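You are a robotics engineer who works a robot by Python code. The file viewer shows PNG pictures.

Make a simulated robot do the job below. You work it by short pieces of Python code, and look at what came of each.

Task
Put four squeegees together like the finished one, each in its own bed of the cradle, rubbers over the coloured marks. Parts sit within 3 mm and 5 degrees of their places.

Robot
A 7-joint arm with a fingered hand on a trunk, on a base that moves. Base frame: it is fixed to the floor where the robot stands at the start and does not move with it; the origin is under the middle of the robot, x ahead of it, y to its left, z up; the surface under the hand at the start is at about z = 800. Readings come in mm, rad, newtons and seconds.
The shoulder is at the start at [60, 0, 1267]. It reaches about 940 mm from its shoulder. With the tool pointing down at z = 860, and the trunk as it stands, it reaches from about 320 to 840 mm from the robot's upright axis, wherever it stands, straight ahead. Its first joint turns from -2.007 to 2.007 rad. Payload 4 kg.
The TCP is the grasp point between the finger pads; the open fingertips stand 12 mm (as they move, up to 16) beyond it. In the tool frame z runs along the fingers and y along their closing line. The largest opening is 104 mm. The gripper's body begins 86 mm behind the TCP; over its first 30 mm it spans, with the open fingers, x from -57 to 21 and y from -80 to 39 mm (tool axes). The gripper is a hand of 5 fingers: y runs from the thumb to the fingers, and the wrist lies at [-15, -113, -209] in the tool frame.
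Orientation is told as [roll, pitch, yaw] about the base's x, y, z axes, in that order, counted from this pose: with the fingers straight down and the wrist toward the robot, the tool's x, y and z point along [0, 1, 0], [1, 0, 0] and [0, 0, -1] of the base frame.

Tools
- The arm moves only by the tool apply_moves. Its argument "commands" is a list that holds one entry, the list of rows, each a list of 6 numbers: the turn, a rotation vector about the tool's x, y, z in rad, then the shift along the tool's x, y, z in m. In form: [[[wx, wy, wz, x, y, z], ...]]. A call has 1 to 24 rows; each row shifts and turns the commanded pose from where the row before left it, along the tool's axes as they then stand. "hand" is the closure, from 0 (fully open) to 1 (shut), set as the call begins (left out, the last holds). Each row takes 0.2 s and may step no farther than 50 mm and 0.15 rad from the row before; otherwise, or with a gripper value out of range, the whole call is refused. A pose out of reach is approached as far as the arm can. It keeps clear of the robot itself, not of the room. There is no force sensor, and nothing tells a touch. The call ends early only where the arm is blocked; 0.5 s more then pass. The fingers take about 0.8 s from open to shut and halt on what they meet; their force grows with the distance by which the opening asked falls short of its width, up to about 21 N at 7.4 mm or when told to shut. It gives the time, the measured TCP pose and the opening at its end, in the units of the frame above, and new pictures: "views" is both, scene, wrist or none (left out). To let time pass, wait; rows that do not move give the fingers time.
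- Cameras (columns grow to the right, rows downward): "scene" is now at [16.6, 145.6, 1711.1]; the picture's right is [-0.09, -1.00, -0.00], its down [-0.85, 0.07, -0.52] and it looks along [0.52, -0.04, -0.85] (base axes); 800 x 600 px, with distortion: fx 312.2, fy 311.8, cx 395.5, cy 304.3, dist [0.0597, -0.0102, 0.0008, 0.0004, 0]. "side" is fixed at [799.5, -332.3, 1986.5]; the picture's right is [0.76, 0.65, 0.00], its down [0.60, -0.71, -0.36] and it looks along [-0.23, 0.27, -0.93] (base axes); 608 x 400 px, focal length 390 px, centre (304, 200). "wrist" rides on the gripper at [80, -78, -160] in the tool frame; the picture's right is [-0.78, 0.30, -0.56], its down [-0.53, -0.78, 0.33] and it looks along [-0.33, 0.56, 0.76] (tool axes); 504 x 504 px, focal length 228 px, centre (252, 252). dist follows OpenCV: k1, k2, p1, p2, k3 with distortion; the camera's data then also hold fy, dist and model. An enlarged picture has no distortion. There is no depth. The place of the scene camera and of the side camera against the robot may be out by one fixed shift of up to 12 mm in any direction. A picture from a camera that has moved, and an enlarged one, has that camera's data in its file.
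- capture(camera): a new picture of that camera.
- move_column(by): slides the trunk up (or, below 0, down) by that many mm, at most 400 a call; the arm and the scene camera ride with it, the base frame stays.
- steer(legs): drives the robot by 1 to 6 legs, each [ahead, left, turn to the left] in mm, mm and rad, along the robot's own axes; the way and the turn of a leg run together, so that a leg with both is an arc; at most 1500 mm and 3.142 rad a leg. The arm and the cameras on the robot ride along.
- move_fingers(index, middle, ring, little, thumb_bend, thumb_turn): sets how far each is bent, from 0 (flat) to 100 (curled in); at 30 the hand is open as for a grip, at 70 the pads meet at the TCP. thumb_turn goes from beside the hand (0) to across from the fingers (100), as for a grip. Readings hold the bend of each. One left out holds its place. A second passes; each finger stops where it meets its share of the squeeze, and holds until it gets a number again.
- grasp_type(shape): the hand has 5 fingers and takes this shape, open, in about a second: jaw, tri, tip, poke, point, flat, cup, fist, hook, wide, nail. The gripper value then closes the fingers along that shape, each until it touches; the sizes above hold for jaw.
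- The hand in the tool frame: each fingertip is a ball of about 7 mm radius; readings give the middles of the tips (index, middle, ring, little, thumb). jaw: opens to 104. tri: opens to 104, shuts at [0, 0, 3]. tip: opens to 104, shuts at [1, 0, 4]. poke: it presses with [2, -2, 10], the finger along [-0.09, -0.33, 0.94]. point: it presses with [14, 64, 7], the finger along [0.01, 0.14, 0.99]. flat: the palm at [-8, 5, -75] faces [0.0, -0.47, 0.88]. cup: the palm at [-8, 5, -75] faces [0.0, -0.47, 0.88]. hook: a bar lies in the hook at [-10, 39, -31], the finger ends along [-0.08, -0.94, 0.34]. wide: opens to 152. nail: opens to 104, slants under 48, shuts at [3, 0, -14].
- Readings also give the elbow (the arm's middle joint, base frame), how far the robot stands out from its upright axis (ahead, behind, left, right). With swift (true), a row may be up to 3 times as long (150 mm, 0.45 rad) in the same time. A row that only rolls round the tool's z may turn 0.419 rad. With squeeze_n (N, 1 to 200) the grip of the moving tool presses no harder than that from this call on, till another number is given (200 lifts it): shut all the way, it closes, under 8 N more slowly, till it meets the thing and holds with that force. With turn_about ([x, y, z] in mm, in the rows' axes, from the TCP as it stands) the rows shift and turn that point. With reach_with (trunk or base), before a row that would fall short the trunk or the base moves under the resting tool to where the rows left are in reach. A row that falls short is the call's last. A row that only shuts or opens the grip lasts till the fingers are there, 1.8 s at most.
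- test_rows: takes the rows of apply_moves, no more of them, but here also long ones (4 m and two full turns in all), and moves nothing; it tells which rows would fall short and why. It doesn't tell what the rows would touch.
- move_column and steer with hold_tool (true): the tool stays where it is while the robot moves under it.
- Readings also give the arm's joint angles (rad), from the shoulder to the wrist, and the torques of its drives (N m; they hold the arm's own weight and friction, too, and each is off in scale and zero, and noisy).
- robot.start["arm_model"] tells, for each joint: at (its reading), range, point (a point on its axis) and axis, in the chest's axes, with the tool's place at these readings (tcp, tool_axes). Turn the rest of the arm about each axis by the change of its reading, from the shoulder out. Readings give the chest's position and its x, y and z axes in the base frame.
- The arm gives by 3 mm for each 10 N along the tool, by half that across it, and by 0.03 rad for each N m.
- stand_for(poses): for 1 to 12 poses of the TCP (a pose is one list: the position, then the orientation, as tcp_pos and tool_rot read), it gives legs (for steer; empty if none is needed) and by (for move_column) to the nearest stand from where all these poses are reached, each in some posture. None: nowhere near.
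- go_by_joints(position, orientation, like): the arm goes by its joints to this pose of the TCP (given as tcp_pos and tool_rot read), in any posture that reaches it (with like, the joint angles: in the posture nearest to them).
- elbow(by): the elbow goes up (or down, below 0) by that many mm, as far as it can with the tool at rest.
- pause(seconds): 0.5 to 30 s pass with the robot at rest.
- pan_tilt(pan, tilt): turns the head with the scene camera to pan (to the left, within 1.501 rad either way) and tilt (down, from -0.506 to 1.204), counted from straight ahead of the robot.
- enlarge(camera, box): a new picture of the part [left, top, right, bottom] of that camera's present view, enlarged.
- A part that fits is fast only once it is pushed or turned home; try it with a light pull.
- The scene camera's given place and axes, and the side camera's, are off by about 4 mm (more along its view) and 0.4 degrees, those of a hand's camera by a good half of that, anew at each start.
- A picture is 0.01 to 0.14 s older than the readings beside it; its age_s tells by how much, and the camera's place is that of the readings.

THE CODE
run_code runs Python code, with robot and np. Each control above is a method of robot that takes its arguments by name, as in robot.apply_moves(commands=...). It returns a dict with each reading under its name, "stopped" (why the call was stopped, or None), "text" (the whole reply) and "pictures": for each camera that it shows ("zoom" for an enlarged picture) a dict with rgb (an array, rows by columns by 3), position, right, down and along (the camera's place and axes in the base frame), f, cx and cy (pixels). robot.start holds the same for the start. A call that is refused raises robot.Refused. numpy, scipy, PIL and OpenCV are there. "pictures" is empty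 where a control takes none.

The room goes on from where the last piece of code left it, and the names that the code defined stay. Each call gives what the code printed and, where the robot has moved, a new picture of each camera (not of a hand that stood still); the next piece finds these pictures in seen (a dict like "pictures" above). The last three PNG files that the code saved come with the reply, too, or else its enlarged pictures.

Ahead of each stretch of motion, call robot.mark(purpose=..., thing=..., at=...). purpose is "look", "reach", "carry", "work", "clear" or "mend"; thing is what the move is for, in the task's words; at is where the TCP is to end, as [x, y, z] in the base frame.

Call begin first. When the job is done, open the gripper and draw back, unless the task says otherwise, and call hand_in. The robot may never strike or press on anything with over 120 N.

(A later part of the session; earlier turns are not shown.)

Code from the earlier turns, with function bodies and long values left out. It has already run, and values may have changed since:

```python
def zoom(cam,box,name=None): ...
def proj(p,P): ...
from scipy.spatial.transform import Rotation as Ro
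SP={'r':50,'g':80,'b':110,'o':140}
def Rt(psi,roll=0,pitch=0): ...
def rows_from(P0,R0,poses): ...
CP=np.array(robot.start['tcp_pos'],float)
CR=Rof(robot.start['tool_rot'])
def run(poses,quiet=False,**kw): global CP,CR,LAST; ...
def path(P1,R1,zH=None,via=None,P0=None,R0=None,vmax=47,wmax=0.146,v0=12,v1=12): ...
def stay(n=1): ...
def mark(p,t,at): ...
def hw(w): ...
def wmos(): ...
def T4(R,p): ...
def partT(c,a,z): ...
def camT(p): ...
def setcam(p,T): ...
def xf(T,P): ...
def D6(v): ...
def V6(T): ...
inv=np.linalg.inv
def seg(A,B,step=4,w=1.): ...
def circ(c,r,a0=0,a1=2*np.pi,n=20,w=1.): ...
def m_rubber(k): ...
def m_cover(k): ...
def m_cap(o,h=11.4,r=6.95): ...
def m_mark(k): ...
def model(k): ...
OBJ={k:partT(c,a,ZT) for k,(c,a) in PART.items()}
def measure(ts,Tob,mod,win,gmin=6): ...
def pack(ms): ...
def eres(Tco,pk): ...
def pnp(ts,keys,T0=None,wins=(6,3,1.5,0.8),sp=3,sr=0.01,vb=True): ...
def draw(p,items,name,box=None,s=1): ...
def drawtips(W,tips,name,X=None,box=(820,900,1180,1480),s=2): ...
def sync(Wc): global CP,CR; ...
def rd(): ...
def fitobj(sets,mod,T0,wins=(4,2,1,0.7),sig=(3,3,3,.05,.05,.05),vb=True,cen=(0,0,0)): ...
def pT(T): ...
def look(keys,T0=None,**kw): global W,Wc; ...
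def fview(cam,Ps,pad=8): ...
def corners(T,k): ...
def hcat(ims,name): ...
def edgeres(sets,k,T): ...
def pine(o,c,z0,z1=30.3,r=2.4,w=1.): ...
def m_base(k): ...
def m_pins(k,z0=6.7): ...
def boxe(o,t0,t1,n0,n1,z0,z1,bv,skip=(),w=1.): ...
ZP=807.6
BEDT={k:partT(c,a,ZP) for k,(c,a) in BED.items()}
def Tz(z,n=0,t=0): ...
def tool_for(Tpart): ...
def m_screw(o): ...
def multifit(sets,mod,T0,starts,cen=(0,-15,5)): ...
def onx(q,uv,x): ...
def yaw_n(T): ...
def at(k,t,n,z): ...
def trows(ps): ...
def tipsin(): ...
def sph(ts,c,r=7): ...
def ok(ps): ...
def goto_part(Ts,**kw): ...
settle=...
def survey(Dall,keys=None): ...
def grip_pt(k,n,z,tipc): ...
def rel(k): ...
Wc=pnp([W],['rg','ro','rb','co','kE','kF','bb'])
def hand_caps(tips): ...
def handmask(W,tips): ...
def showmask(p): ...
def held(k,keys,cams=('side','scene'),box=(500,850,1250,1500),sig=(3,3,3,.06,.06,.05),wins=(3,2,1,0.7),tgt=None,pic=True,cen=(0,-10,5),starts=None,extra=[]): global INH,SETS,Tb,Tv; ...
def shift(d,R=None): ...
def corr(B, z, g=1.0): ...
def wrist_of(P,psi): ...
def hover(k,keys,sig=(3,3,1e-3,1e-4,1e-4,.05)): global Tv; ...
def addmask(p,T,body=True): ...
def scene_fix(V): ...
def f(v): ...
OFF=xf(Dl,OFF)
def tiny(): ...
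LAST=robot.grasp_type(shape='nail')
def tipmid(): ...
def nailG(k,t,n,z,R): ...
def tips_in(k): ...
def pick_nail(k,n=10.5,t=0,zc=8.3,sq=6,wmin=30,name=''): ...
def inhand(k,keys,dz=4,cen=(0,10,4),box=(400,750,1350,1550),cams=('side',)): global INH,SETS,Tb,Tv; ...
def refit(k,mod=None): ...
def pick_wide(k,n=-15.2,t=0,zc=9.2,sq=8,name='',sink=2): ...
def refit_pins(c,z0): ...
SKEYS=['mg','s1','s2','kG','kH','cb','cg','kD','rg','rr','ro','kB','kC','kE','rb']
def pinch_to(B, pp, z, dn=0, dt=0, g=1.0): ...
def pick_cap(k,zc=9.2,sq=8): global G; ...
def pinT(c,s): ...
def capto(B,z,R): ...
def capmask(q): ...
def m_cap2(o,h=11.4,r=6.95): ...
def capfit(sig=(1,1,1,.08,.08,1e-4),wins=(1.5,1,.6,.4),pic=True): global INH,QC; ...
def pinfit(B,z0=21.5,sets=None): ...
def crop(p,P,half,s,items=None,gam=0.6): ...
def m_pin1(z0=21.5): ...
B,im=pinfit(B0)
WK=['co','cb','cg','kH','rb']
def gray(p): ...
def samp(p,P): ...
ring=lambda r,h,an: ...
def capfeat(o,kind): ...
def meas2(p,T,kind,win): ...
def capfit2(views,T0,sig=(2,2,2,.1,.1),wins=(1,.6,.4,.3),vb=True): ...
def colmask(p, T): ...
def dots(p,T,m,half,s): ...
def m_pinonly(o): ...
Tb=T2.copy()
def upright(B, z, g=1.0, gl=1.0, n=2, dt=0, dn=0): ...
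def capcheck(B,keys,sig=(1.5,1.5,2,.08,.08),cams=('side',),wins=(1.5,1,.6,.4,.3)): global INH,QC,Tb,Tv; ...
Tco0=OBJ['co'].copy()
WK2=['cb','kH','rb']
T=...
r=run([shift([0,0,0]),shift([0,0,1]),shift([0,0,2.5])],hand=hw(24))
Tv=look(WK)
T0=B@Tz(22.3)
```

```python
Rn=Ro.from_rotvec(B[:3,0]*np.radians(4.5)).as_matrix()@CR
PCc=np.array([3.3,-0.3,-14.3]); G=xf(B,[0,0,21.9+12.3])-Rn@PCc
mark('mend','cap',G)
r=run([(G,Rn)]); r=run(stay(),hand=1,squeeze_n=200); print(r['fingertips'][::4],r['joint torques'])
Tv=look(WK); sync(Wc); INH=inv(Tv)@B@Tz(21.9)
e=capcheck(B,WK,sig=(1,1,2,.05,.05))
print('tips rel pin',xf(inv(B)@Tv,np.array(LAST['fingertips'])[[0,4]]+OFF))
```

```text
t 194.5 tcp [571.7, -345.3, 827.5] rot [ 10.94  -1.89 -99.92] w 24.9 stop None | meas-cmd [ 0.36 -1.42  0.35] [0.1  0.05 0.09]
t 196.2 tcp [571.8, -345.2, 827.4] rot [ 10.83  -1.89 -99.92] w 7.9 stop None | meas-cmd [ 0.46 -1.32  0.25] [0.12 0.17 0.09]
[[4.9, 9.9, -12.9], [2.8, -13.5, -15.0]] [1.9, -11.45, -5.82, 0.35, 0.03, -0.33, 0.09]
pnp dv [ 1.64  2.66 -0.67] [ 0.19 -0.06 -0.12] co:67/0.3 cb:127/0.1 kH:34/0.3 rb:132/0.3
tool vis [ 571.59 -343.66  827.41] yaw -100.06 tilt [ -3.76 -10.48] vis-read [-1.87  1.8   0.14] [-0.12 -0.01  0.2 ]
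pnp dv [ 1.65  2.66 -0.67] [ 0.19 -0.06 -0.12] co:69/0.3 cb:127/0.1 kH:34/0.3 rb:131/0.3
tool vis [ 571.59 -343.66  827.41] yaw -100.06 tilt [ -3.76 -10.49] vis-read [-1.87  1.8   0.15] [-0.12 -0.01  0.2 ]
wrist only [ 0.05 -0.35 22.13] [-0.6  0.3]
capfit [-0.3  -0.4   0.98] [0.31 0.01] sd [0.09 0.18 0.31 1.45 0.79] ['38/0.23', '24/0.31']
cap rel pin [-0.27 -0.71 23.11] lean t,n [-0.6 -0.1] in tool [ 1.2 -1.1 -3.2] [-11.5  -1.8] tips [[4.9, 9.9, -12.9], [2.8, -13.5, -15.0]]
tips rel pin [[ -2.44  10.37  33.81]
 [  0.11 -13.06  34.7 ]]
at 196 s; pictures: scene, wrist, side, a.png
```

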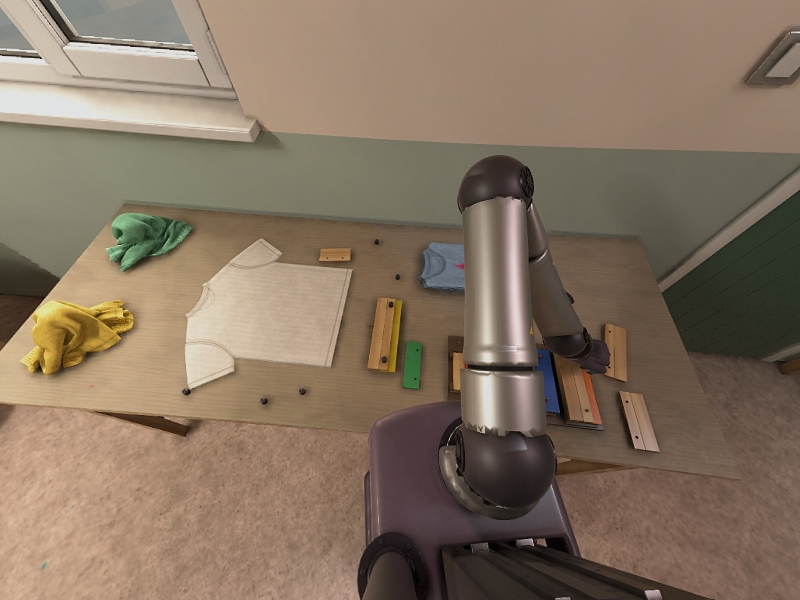

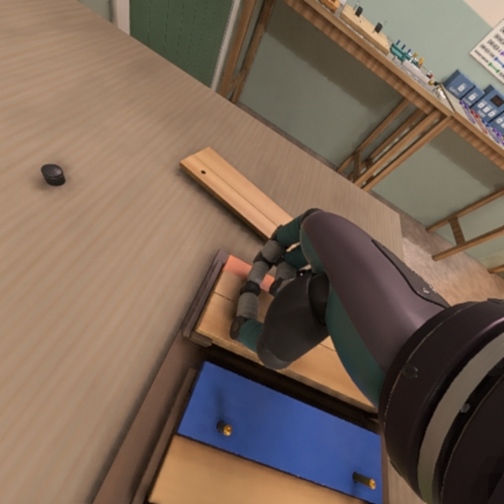

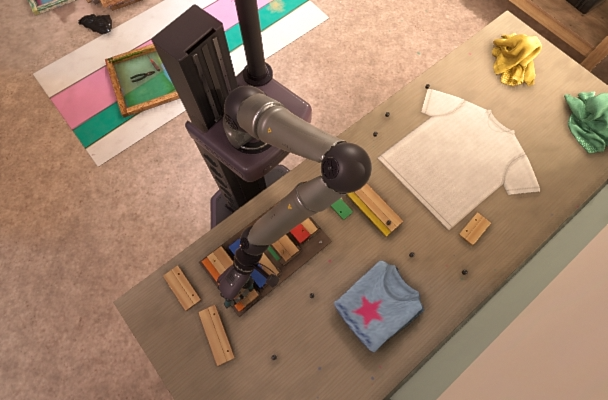

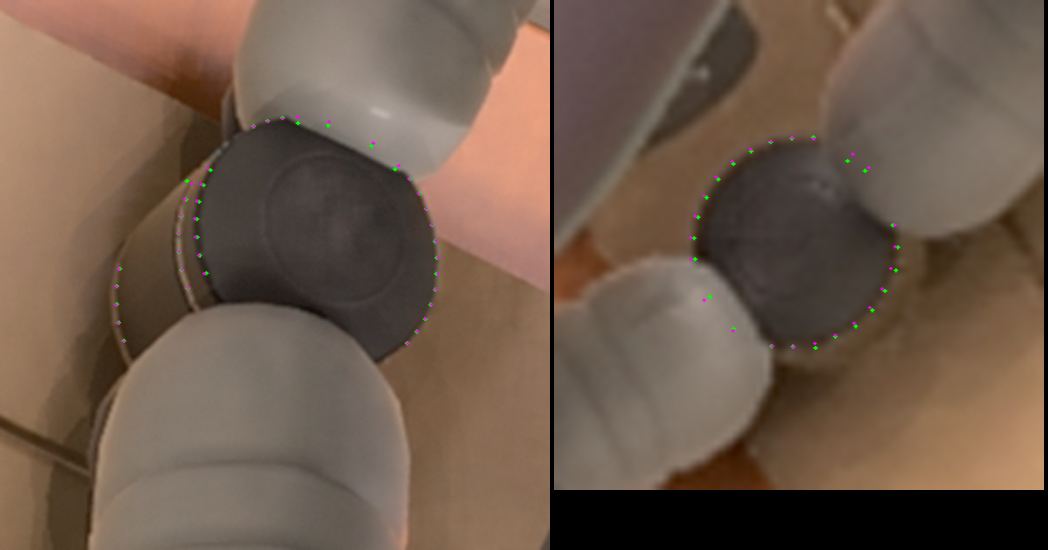

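```python
mark('work','cap',CP+[0,0,-1])
z0=Tv[2,3]; d=B[:3,:3]@[0.8,0,0]
r=run([shift(d+[0,0,-3.5]),shift(d+[0,0,-8])]); print(r['joint torques'])
e=capcheck(B,WK,sig=(1,1,3,.05,.05),wins=(2.5,1.5,1,.6,.4,.3)); print('hand sank',z0-Tv[2,3])
print('tips rel pin',xf(inv(B)@Tv,np.array(LAST['fingertips'])[[0,4]]+OFF))
```

```text
t 197.0 tcp [570.3, -346.0, 825.2] rot [ 11.23  -2.06 -99.87] w 9.4 stop None | meas-cmd [-0.5  -2.48  5.79] [-0.23 -0.21  0.2 ]
[2.48, -8.07, -0.27, 1.32, -0.6, 0.25, -0.19]
pnp dv [ 0.8   3.95 -1.46] [ 0.19 -0.09 -0.04] co:69/0.2 cb:128/0.1 kH:34/0.3 rb:127/0.3
tool vis [ 571.35 -344.13  824.93] yaw -100.06 tilt [ -3.95 -10.69] vis-read [-1.16  3.42 -0.23] [-0.13 -0.08  0.15]
wrist only [-0.09  0.24 21.22] [ 0.5 -0.9]
capfit [-0.13 -0.23  0.45] [-0.09 -0.16] sd [0.08 0.16 0.28 1.04 0.54] ['41/0.22', '24/0.32']
cap rel pin [-0.2  -0.01 21.67] lean t,n [ 0.4 -0.8] in tool [ 1.5 -0.9 -4.2] [-10.8  -1.2] tips [[3.8, 11.2, -14.1], [2.8, -13.0, -16.1]]
hand sank 2.478940682985467
tips rel pin [[ -0.93  12.11  32.38]
 [  0.53 -12.13  33.28]]
at 197 s; pictures: scene, wrist, side, a.png
```

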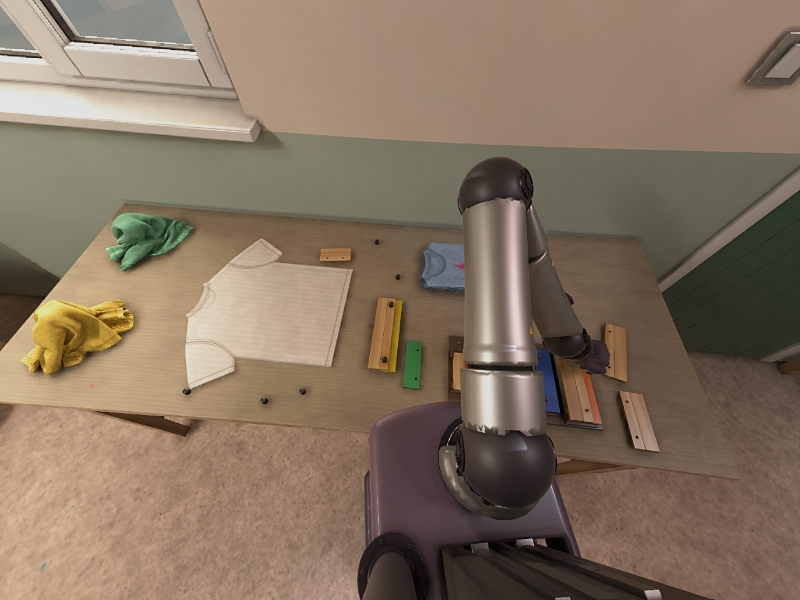

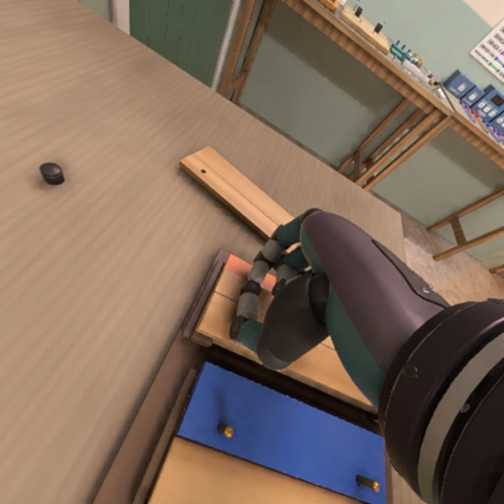

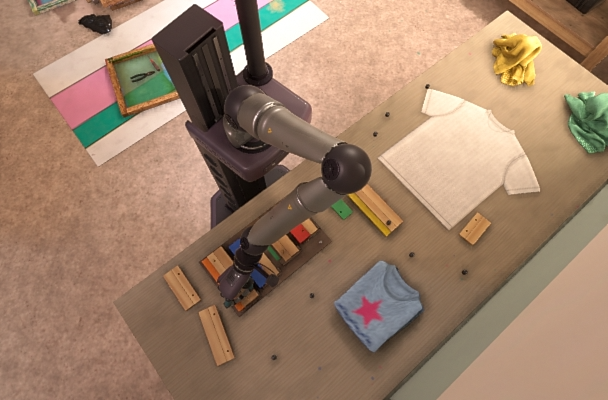

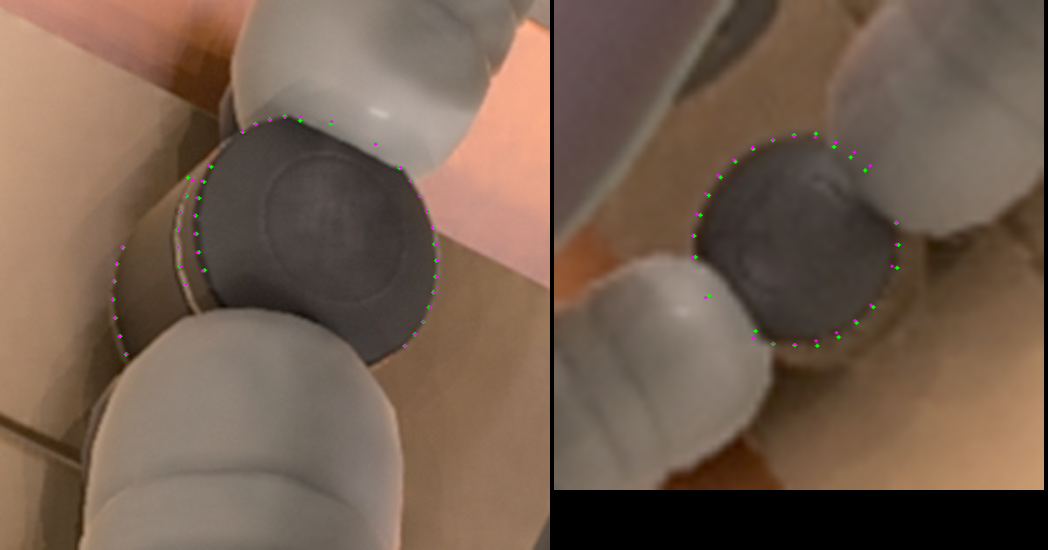

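```python
def coverlift(c,s):
    k='c'+c; T=fitobj([Wc,[addmask(p,Tv) for p in fview('side',corners(OBJ[k],k))]],model(k),OBJ[k],wins=(3,2,1.2,.8),sig=(2,2,3,.05,.05,.02),vb=False)
    print('cover at this pin, other pin, back edge',(xf(inv(OBJ[k])@T,[[s*SP[c]/2,0,0],[-s*SP[c]/2,0,0],[s*SP[c]/2,-41,0]])-[[s*SP[c]/2,0,0],[-s*SP[c]/2,0,0],[s*SP[c]/2,-41,0]]).round(1).tolist()); return T
Tv=look(WK2); coverlift('o',-1); sync(Wc)
mark('work','cap',CP+[0,0,3])
r=run([shift([0,0,5]),shift([0,0,9.5])]); print(r['joint torques'])
e=capcheck(B,WK2); T=coverlift('o',-1)
hcat([crop(Wc[0],xf(OBJ['co'],[-80,-5,8]),260,1.8,[(T,model('co'))],gam=.8)],'b.png')
```

```text
pnp dv [ 0.79  3.95 -1.46] [ 0.19 -0.09 -0.04] cb:128/0.1 kH:34/0.3 rb:127/0.3
tool vis [ 571.36 -344.13  824.93] yaw -100.06 tilt [ -3.95 -10.69] vis-read [-1.15  3.42 -0.23] [-0.13 -0.08  0.15]
cover at this pin, other pin, back edge [[-0.3, -0.3, 0.1], [-0.3, -0.8, -0.0], [-0.5, -0.3, 0.7]]
t 197.8 tcp [572.3, -344.0, 827.2] rot [ 11.    -1.83 -99.87] w 7.9 stop None | meas-cmd [ 0.94  0.13 -7.23] [0.23 0.18 0.19]
[0.89, -11.86, -6.32, 1.56, 0.18, -0.4, 0.04]
pnp dv [ 1.41  3.03 -0.92] [ 0.16 -0.05 -0.08] cb:130/0.1 kH:34/0.3 rb:132/0.3
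tool vis [ 571.42 -343.7   826.96] yaw -100.02 tilt [ -3.74 -10.46] vis-read [-1.75  2.35  0.06] [-0.11 -0.02  0.15]
wrist only [-0.02 -0.27 22.33] [ 0.3 -1.4]
capfit [-0.1  -0.22  0.38] [-0.45 -0.21] sd [0.09 0.17 0.31 1.2  0.5 ] ['42/0.28', '24/0.35']
cap rel pin [-0.09 -0.57 22.7 ] lean t,n [ 0.1 -1. ] in tool [ 1.2 -1.1 -3.2] [-10.8  -0.9] tips [[3.0, 9.6, -14.2], [2.7, -12.6, -14.3]]
cover at this pin, other pin, back edge [[-0.1, -0.4, 1.0], [-0.1, -0.8, 0.0], [-0.2, -0.4, 1.0]]
at 198 s; pictures: scene, wrist, side, a.png, b.png
```

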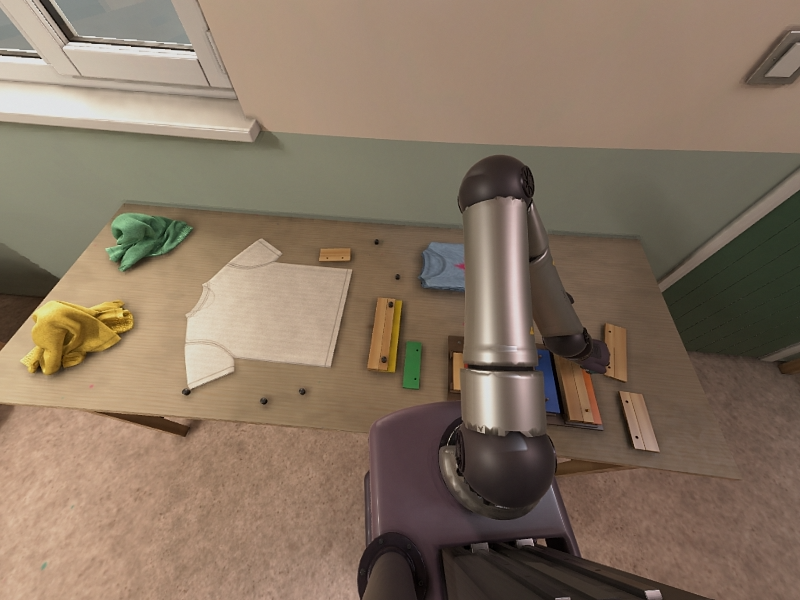

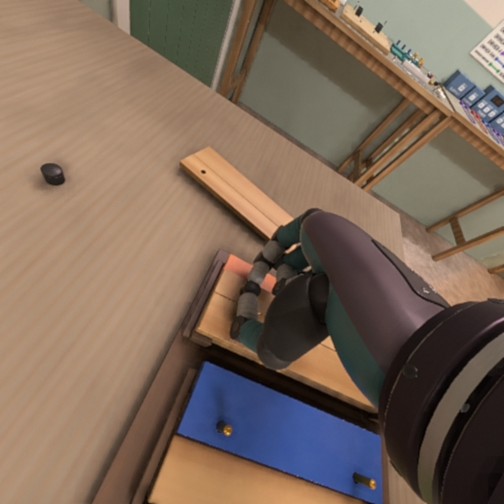

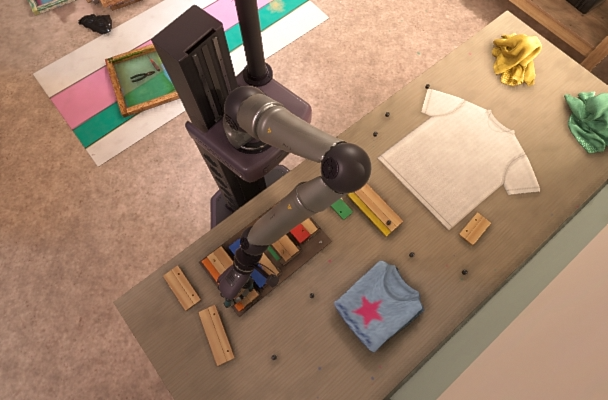

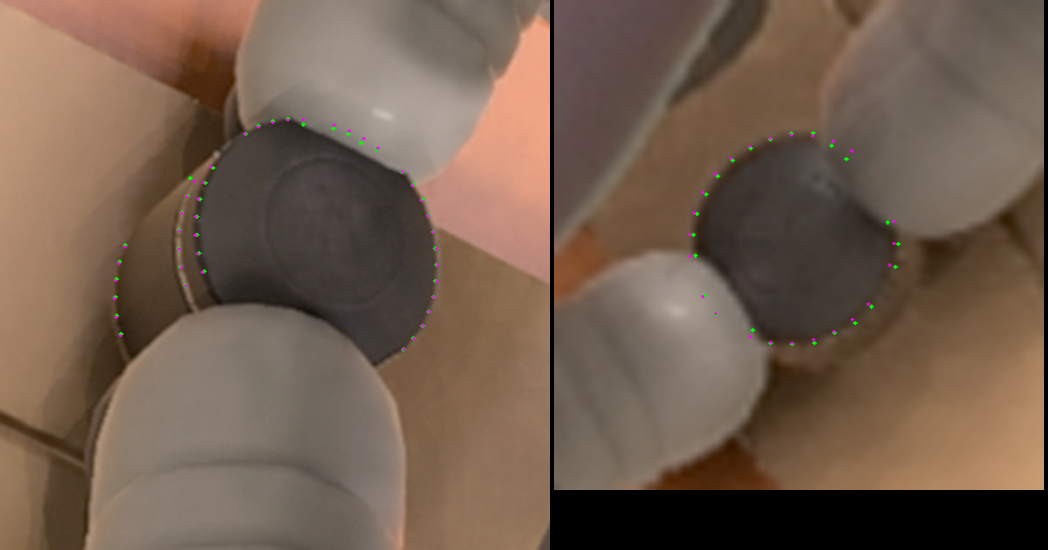

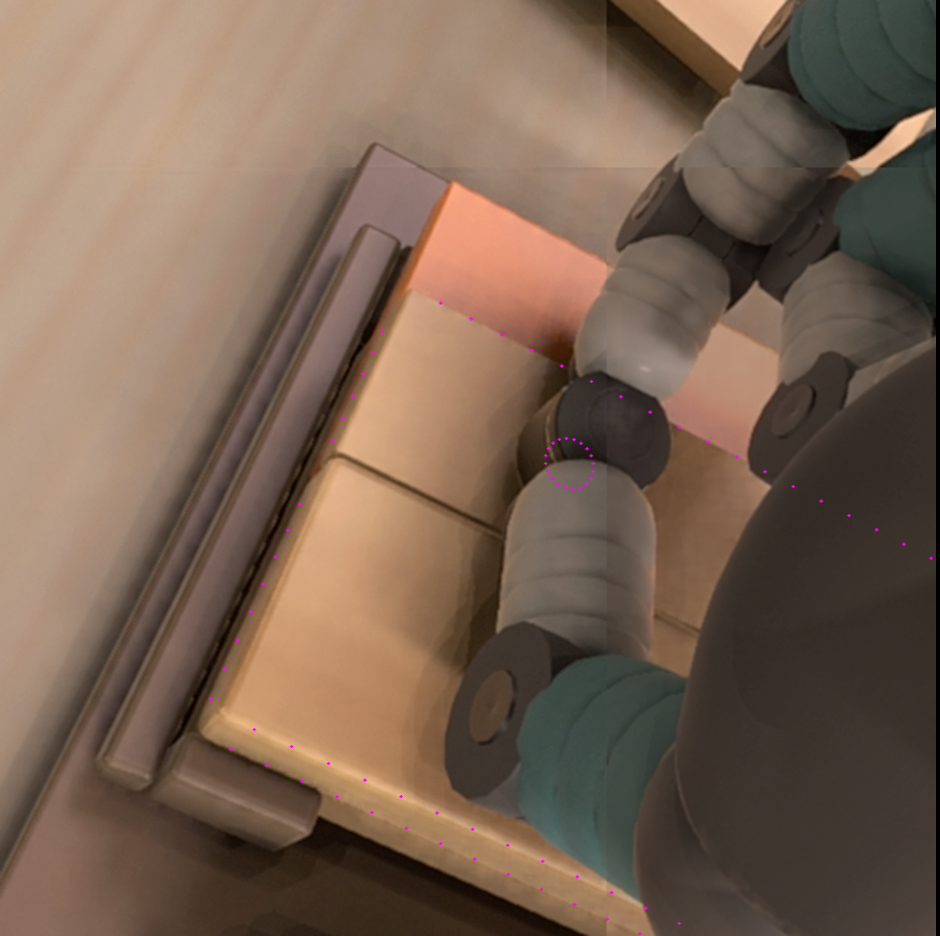

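```python
r=run([shift([0,0,2.5])]); print(r['joint torques'])
e=capcheck(B,WK2); T=coverlift('o',-1)
hcat([crop(Wc[0],xf(OBJ['co'],[-80,-5,8]),260,1.8,[(T,model('co'))],gam=.8)],'b.png')
```

```text
t 198.4 tcp [571.7, -344.4, 830.5] rot [ 11.06  -1.83 -99.87] w 8.0 stop None | meas-cmd [ 0.28 -0.7   1.04] [ 0.01 -0.11  0.15]
[1.19, -11.35, -7.0, 0.95, 0.09, -0.43, -0.04]
pnp dv [ 1.92  2.9  -1.1 ] [ 0.25 -0.15 -0.05] cb:128/0.1 kH:34/0.3 rb:133/0.3
tool vis [ 571.34 -343.75  830.34] yaw -100.03 tilt [ -3.77 -10.53] vis-read [-1.73  2.06  0.43] [-0.16 -0.12  0.21]
wrist only [-0.04 -0.19 25.65] [ 1.5 -1.5]
capfit [-0.13 -0.25  0.42] [-0.69 -0.27] sd [0.09 0.17 0.3  1.15 0.48] ['41/0.25', '23/0.33']
cap rel pin [-0.12 -0.55 26.07] lean t,n [ 1.2 -0.8] in tool [ 1.3 -1.1 -3.2] [-9.8 -1.1] tips [[3.8, 9.1, -13.3], [2.7, -12.6, -14.3]]
cover at this pin, other pin, back edge [[-1.4, -0.2, 4.2], [-1.4, -0.8, 3.7], [-1.6, -0.2, 3.5]]
at 198 s; pictures: scene, wrist, side, a.png, b.png
```

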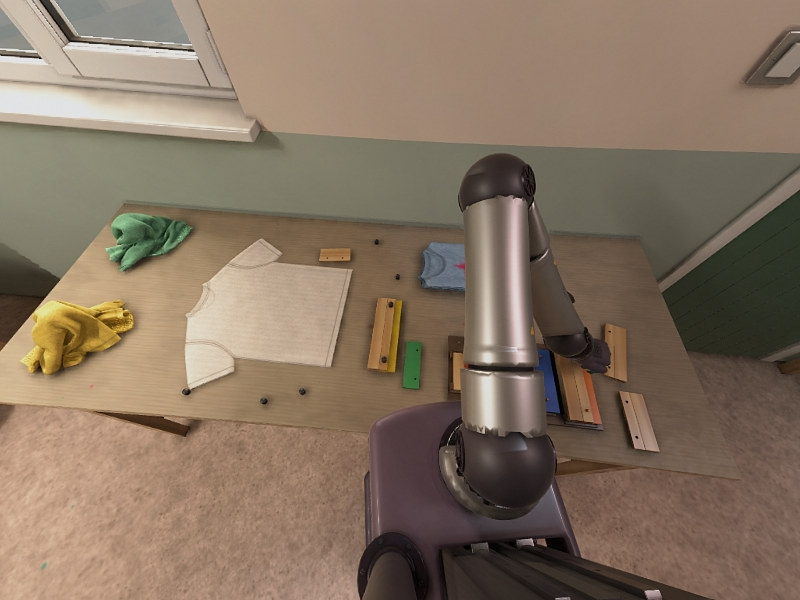

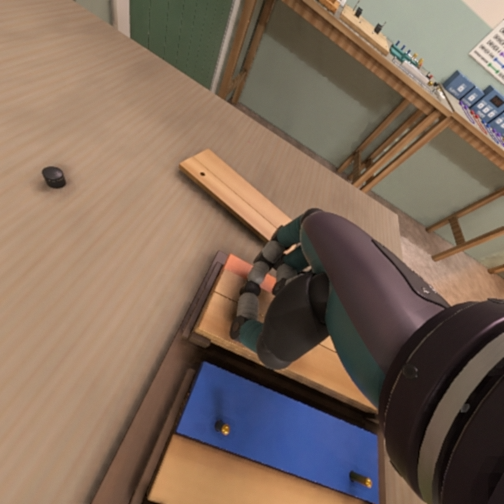

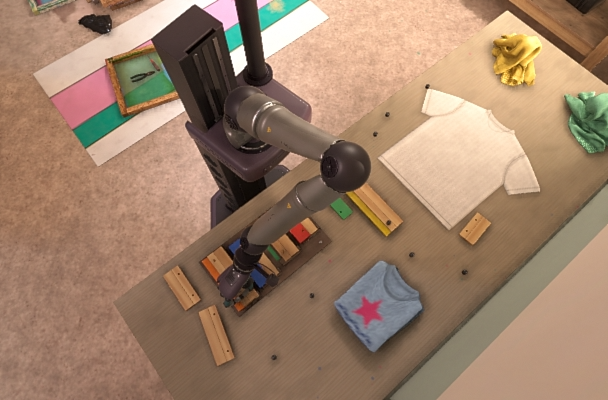

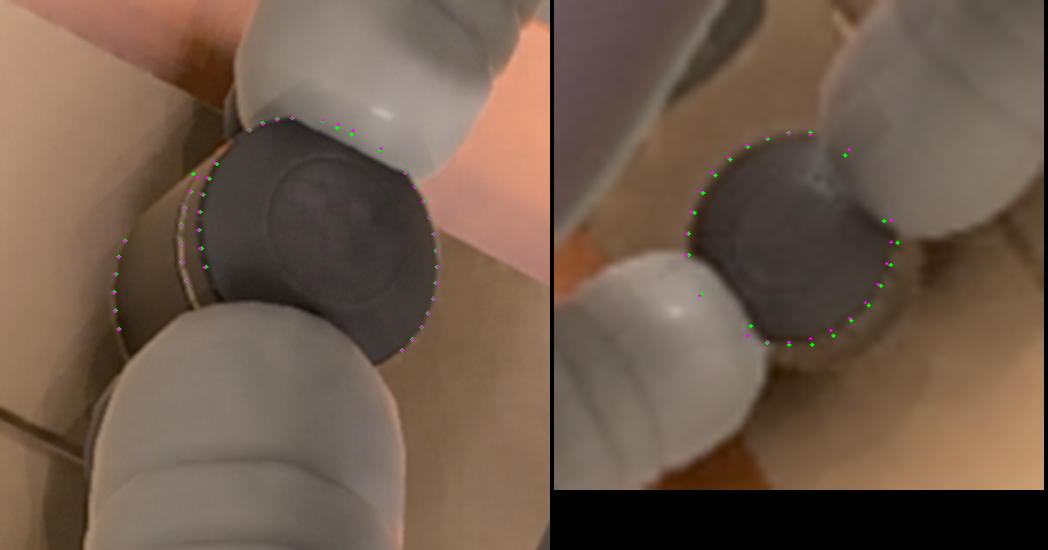

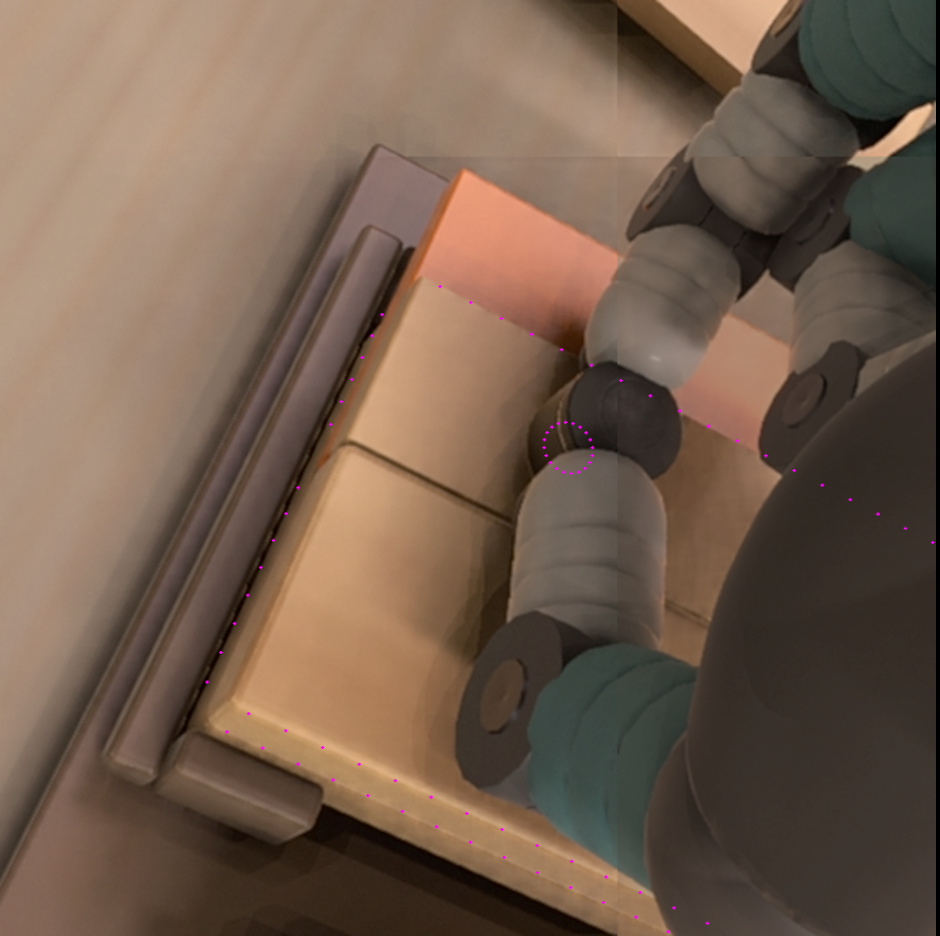

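```python
PIT=np.radians(-3); PCc=np.array([3.3,-0.6,-14.3])
def Rc(psi): return Rt(psi,0,PIT)
def tst(ps):
    idx=np.unique(np.linspace(0,len(ps)-1,min(len(ps),24)).round().astype(int))
    return robot.test_rows(commands=[rows_from(CP,CR,[ps[i] for i in idx])])['text'].split('\n')[0][:230]
for c in 'obgr':
    for psi in (-100,-125,-145,-60):
        P=xf(pinT(c,1),[0,0,30])-Rc(psi)@PCc
        print(c,psi,P.round(),tst(path(P,Rc(psi),zH=880)))
```

```text
o -100 [ 431. -319.  823.] every row is in reach
o -125 [ 431. -318.  823.] every row is in reach
o -145 [ 431. -317.  823.] every row is in reach
o -60 [ 432. -322.  823.] every row is in reach
b -100 [ 462. -235.  823.] would fall short: row 6, 7 (row 6: the arm would meet the robot's body; short by 28.0 mm and 0.017 rad; the last pose is in reach with the trunk moved by -100.0 mm; with reach_with the robot looks for a place from which the rows a
b -125 [ 462. -233.  823.] every row is in reach
b -145 [ 463. -232.  823.] every row is in reach
b -60 [ 463. -237.  823.] would fall short: row 7, 8 (row 7: the arm would meet the robot's body; short by 29.0 mm and 0.07 rad; the last pose is in reach with the trunk moved by 100.0 mm; with reach_with the robot looks for a place from which the rows are
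g -100 [ 492. -150.  823.] every row is in reach
g -125 [ 492. -148.  823.] every row is in reach
g -145 [ 493. -147.  823.] every row is in reach
g -60 [ 494. -152.  823.] would fall short: row 5, 6, 7, 8 (row 5: the arm would meet the robot's body; short by 29.0 mm and 0.105 rad; the last pose is in reach with the trunk moved by 150.0 mm; with reach_with the robot looks for a place from which the r
r -100 [523. -65. 823.] every row is in reach
r -125 [523. -64. 823.] every row is in reach
r -145 [524. -63. 823.] every row is in reach
r -60 [525. -67. 823.] would fall short: row 6, 7, 8, 9 (row 6: the arm would meet the robot's body; short by 20.0 mm and 0.052 rad; the last pose is in reach with the trunk moved by 100.0 mm; with reach_with the robot looks for a place from which the r
at 198 s; pictures: scene, wrist, side
```

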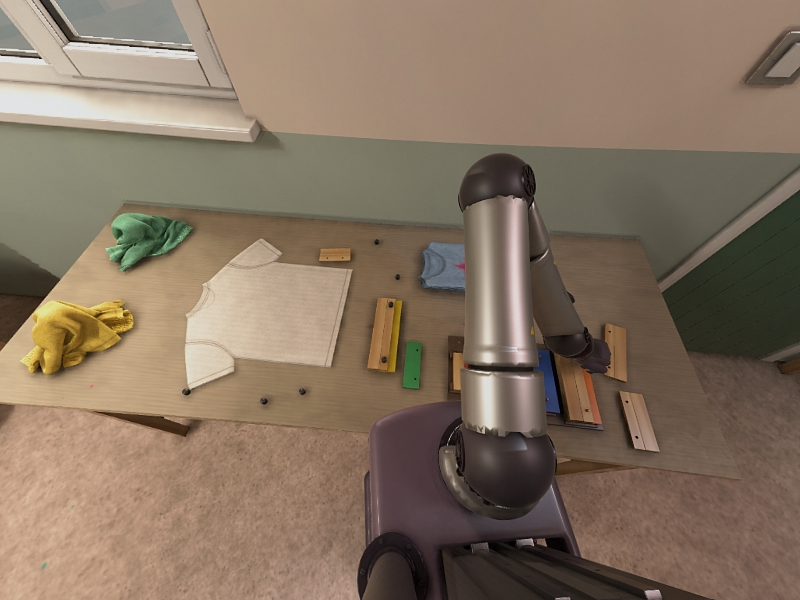

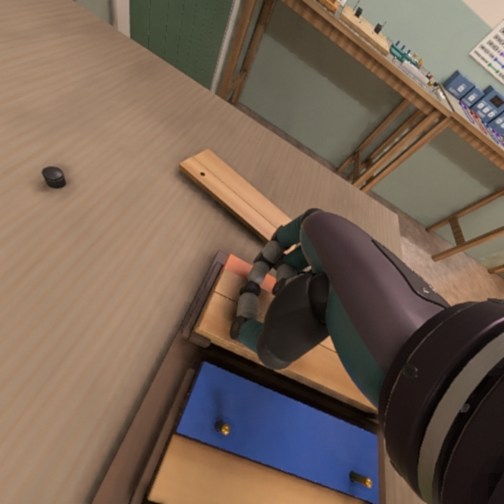

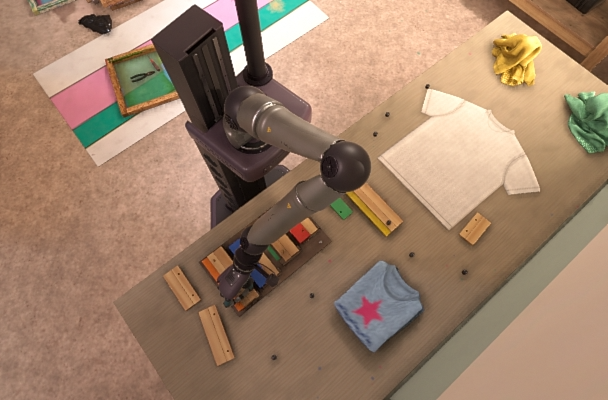

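```python
CAPS={}
def capG(k,z,psi): return OBJ[k][:3,3]+[0,0,z]-Rc(psi)@PCc
mark('work','cap',CP+[0,0,-4.5]); r=run([shift([0,0,-4.8])])
G=capG('kH',32,-100)
mark('clear','cap',CP+[0,0,25]); r=run(stay(),hand=hw(26),quiet=True)
mark('reach','cap',capG('kH',11.5,-100))
ps=path(G,Rc(-100),zH=868,v0=12,v1=10)
if ok(ps): r=run(ps)
SKEYS[:]=[k for k in SKEYS if k not in('kH','ro')]
def caphover(k,keys,pic=True):
    global Tv
    Tv=look(keys); sync(Wc); u=proj(Wc[0],OBJ[k][:3,3]+[0,0,6])/4; b=[int(u[0]-42),int(u[1]-42)]; b+= [b[0]+84,b[1]+84]
    w=colmask(setcam(zoom('wrist',b),camT(Wc[0])),Tv); T,ms=capfit2([(w,'wrist')],OBJ[k],sig=(3,3,1e-3,1e-4,1e-4),wins=(2.5,1.5,1,.6,.4)); OBJ[k]=T
    print('pinch rel cap',xf(Tv,PCc)-T[:3,3],LAST['fingertips'][::4])
    hcat([dots(w,T,ms[0],150,2)],'a.png')
caphover('kH',['cb','kG','kH','co','rb'])
```

```text
t 198.9 tcp [571.0, -345.0, 826.1] rot [ 11.06  -1.83 -99.87] w 8.0 stop None | meas-cmd [-0.34 -1.25  0.56] [ 0.04 -0.04  0.16]
t 202.5 tcp [746.8, -405.0, 816.8] rot [ -0.06  -2.98 -99.98] w 26.5 stop None | meas-cmd [-0.09  0.8  -0.75] [0.03 0.05 0.02]
pnp dv [ 2.38  3.31 -0.76] [ 0.2  -0.08 -0.09] kH:26/0.2 co:23/0.2 rb:11/0.2
tool vis [ 746.69 -405.02  817.26] yaw -100.19 tilt [-3.07  0.68] vis-read [-2.52  2.3   0.73] [-0.09 -0.04  0.21]
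capfit [ 0.04  0.   -0.  ] [-0.  0.] sd [0.02 0.03 0.   0.01 0.01] ['73/0.21']
pinch rel cap [-0.2   0.79 31.7 ] [[2.9, 20.6, -13.9], [2.8, -21.0, -15.4]]
at 202 s; pictures: scene, wrist, side, a.png
```

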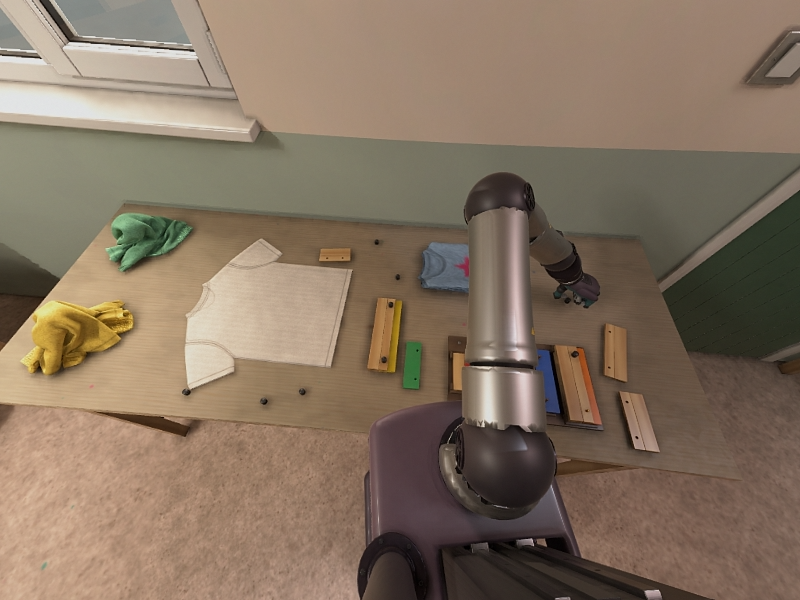

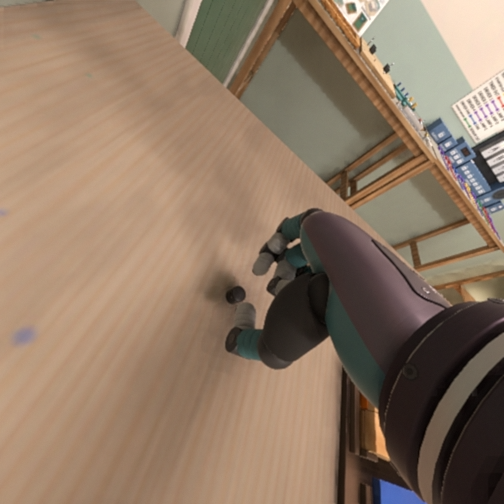

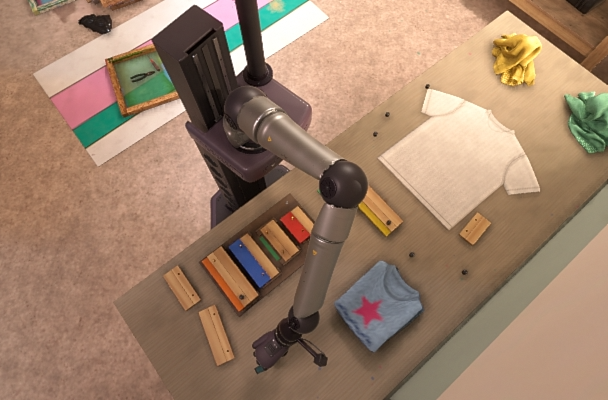

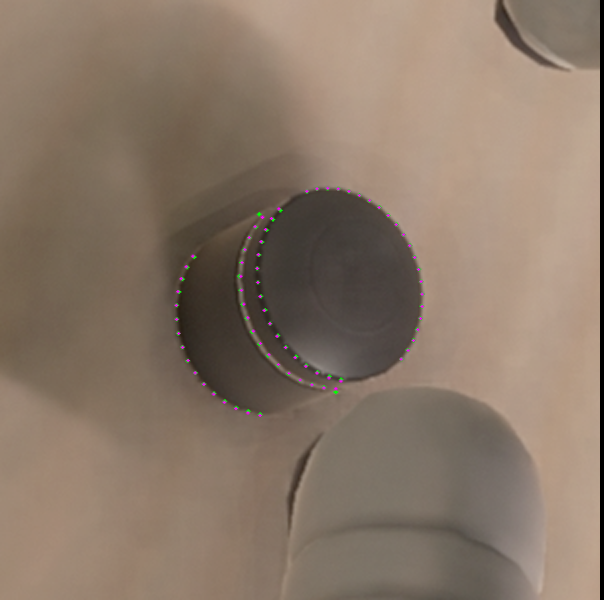

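```python
def m_pinonly(o):
    return [s for s in pine(o,[0,0],21.5,r=2.45) if s[0][2]>21.6]
def pinmeas(c,s,B0=None):
    k='c'+c; ims=settle(k)
    if B0 is None: B0=OBJ['b'+c].copy(); B0[:3,3]=xf(OBJ[k],[s*SP[c]/2,0,0]); B0[2,3]=ZP
    P=[xf(B0,[0,0,26])]; Vn=[addmask(p,Tv) for p in fview('side',P)]; Vm=[addmask(p,Tv) for p in scene_fix(fview('scene',P))]
    for nm,sets in (('side',[Vn]),('scene',[Vm]),('both',[Vn,Vm])):
        T=fitobj(sets,m_pinonly,B0,wins=(1.2,.8,.5),sig=(2,2,1e-3,1e-4,1e-4,1e-4),vb=False); print(nm,(inv(B0)@T)[:2,3].round(2),end=' ')
    print('pin rel bed',(inv(BEDT[c])@T)[:2,3].round(2))
    hcat(ims+[crop(V[0],P[0],22,8,[(T,m_pinonly)],gam=.8) for V in (Vn,Vm)],'b.png'); return T
def capgrip(k,zc=11.3):
    global Tv,INH
    d=OBJ[k][:3,3]+[0,0,zc]-xf(Tv,PCc); G=CP+d; R=CR
    r=run([(G+[0,0,11],R),(G+[0,0,4],R),(G,R)],quiet=True); r=run(stay(),hand=1,squeeze_n=8)
    Tv=look([k]+NEAR); sync(Wc)
    w=colmask(setcam(zoom('wrist',[205,245,289,329]),camT(Wc[0])),Tv); T,ms=capfit2([(w,'wrist')],OBJ[k],sig=(2,2,.3,.03,.03),wins=(2,1.2,.8,.5,.3)); INH=inv(Tv)@T
    print('in tool',INH[:3,3].round(1),np.degrees(-INH[:2,2]).round(1),'tips rel cap',(xf(Tv,np.array(LAST['fingertips'])[[0,4]]+OFF)-T[:3,3]).round(1).tolist()); hcat([dots(w,T,ms[0],110,2.5)],'a.png')
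Bn=pinmeas('o',1)
NEAR=['co','rb']; capgrip('kH')
```

```text
pnp dv [ 0.29 -0.2   0.16] [-0.01  0.02 -0.01] s1:24/0.1 cb:197/0.1 cg:75/0.2 rg:138/0.1 kB:34/0.2 kC:34/0.2 kE:34/0.1 rb:57/0.1
fit dv [-0.15 -0.45  0.17] [ 0.85  0.08 -0.16] sd [0.19 0.18 0.26] [0.92 0.25 0.11] ['148/0.1', '197/0.1']
co rel (array([ 0.13, -0.83, 11.17]), array([0.85, 0.08, 0.01]))
co flat (array([ 0.11, -0.87, 11.  ]), array([-0.  ,  0.  , -0.02]))
pnp dv [ 0.3  -0.19  0.16] [-0.01  0.02 -0.01] s1:24/0.1 cb:197/0.1 cg:75/0.2 rg:138/0.1 kB:34/0.2 kC:34/0.2 kE:34/0.1 rb:57/0.1
side [ 0.34 -0.17] scene [ 0.33 -0.27] both [ 0.31 -0.19] pin rel bed [70.42 -1.08]
t 205.3 tcp [744.4, -407.2, 796.8] rot [ -0.06  -2.98 -99.98] w 9.1 stop None | meas-cmd [-2.49 -1.38 -0.06] [ 0.15 -0.09  0.21]
pnp dv [ 1.62  2.95 -1.8 ] [-0.05  0.05  0.01] kH:14/0.2
tool vis [ 745.05 -405.05  797.48] yaw -100.40 tilt [-2.93  0.72] vis-read [-1.89  3.34  1.21] [ 0.01  0.05 -0.05]
capfit [0.23 0.45 0.36] [0.48 0.88] sd [0.26 0.21 0.44 0.6  0.32] ['48/0.20']
in tool [ 5.3 -1.4 -2.8] [-0.8 -3.3] tips rel cap [[-3.3, -11.1, 12.2], [-0.3, 12.3, 12.7]]
at 205 s; pictures: scene, wrist, side, b.png, a.png
```

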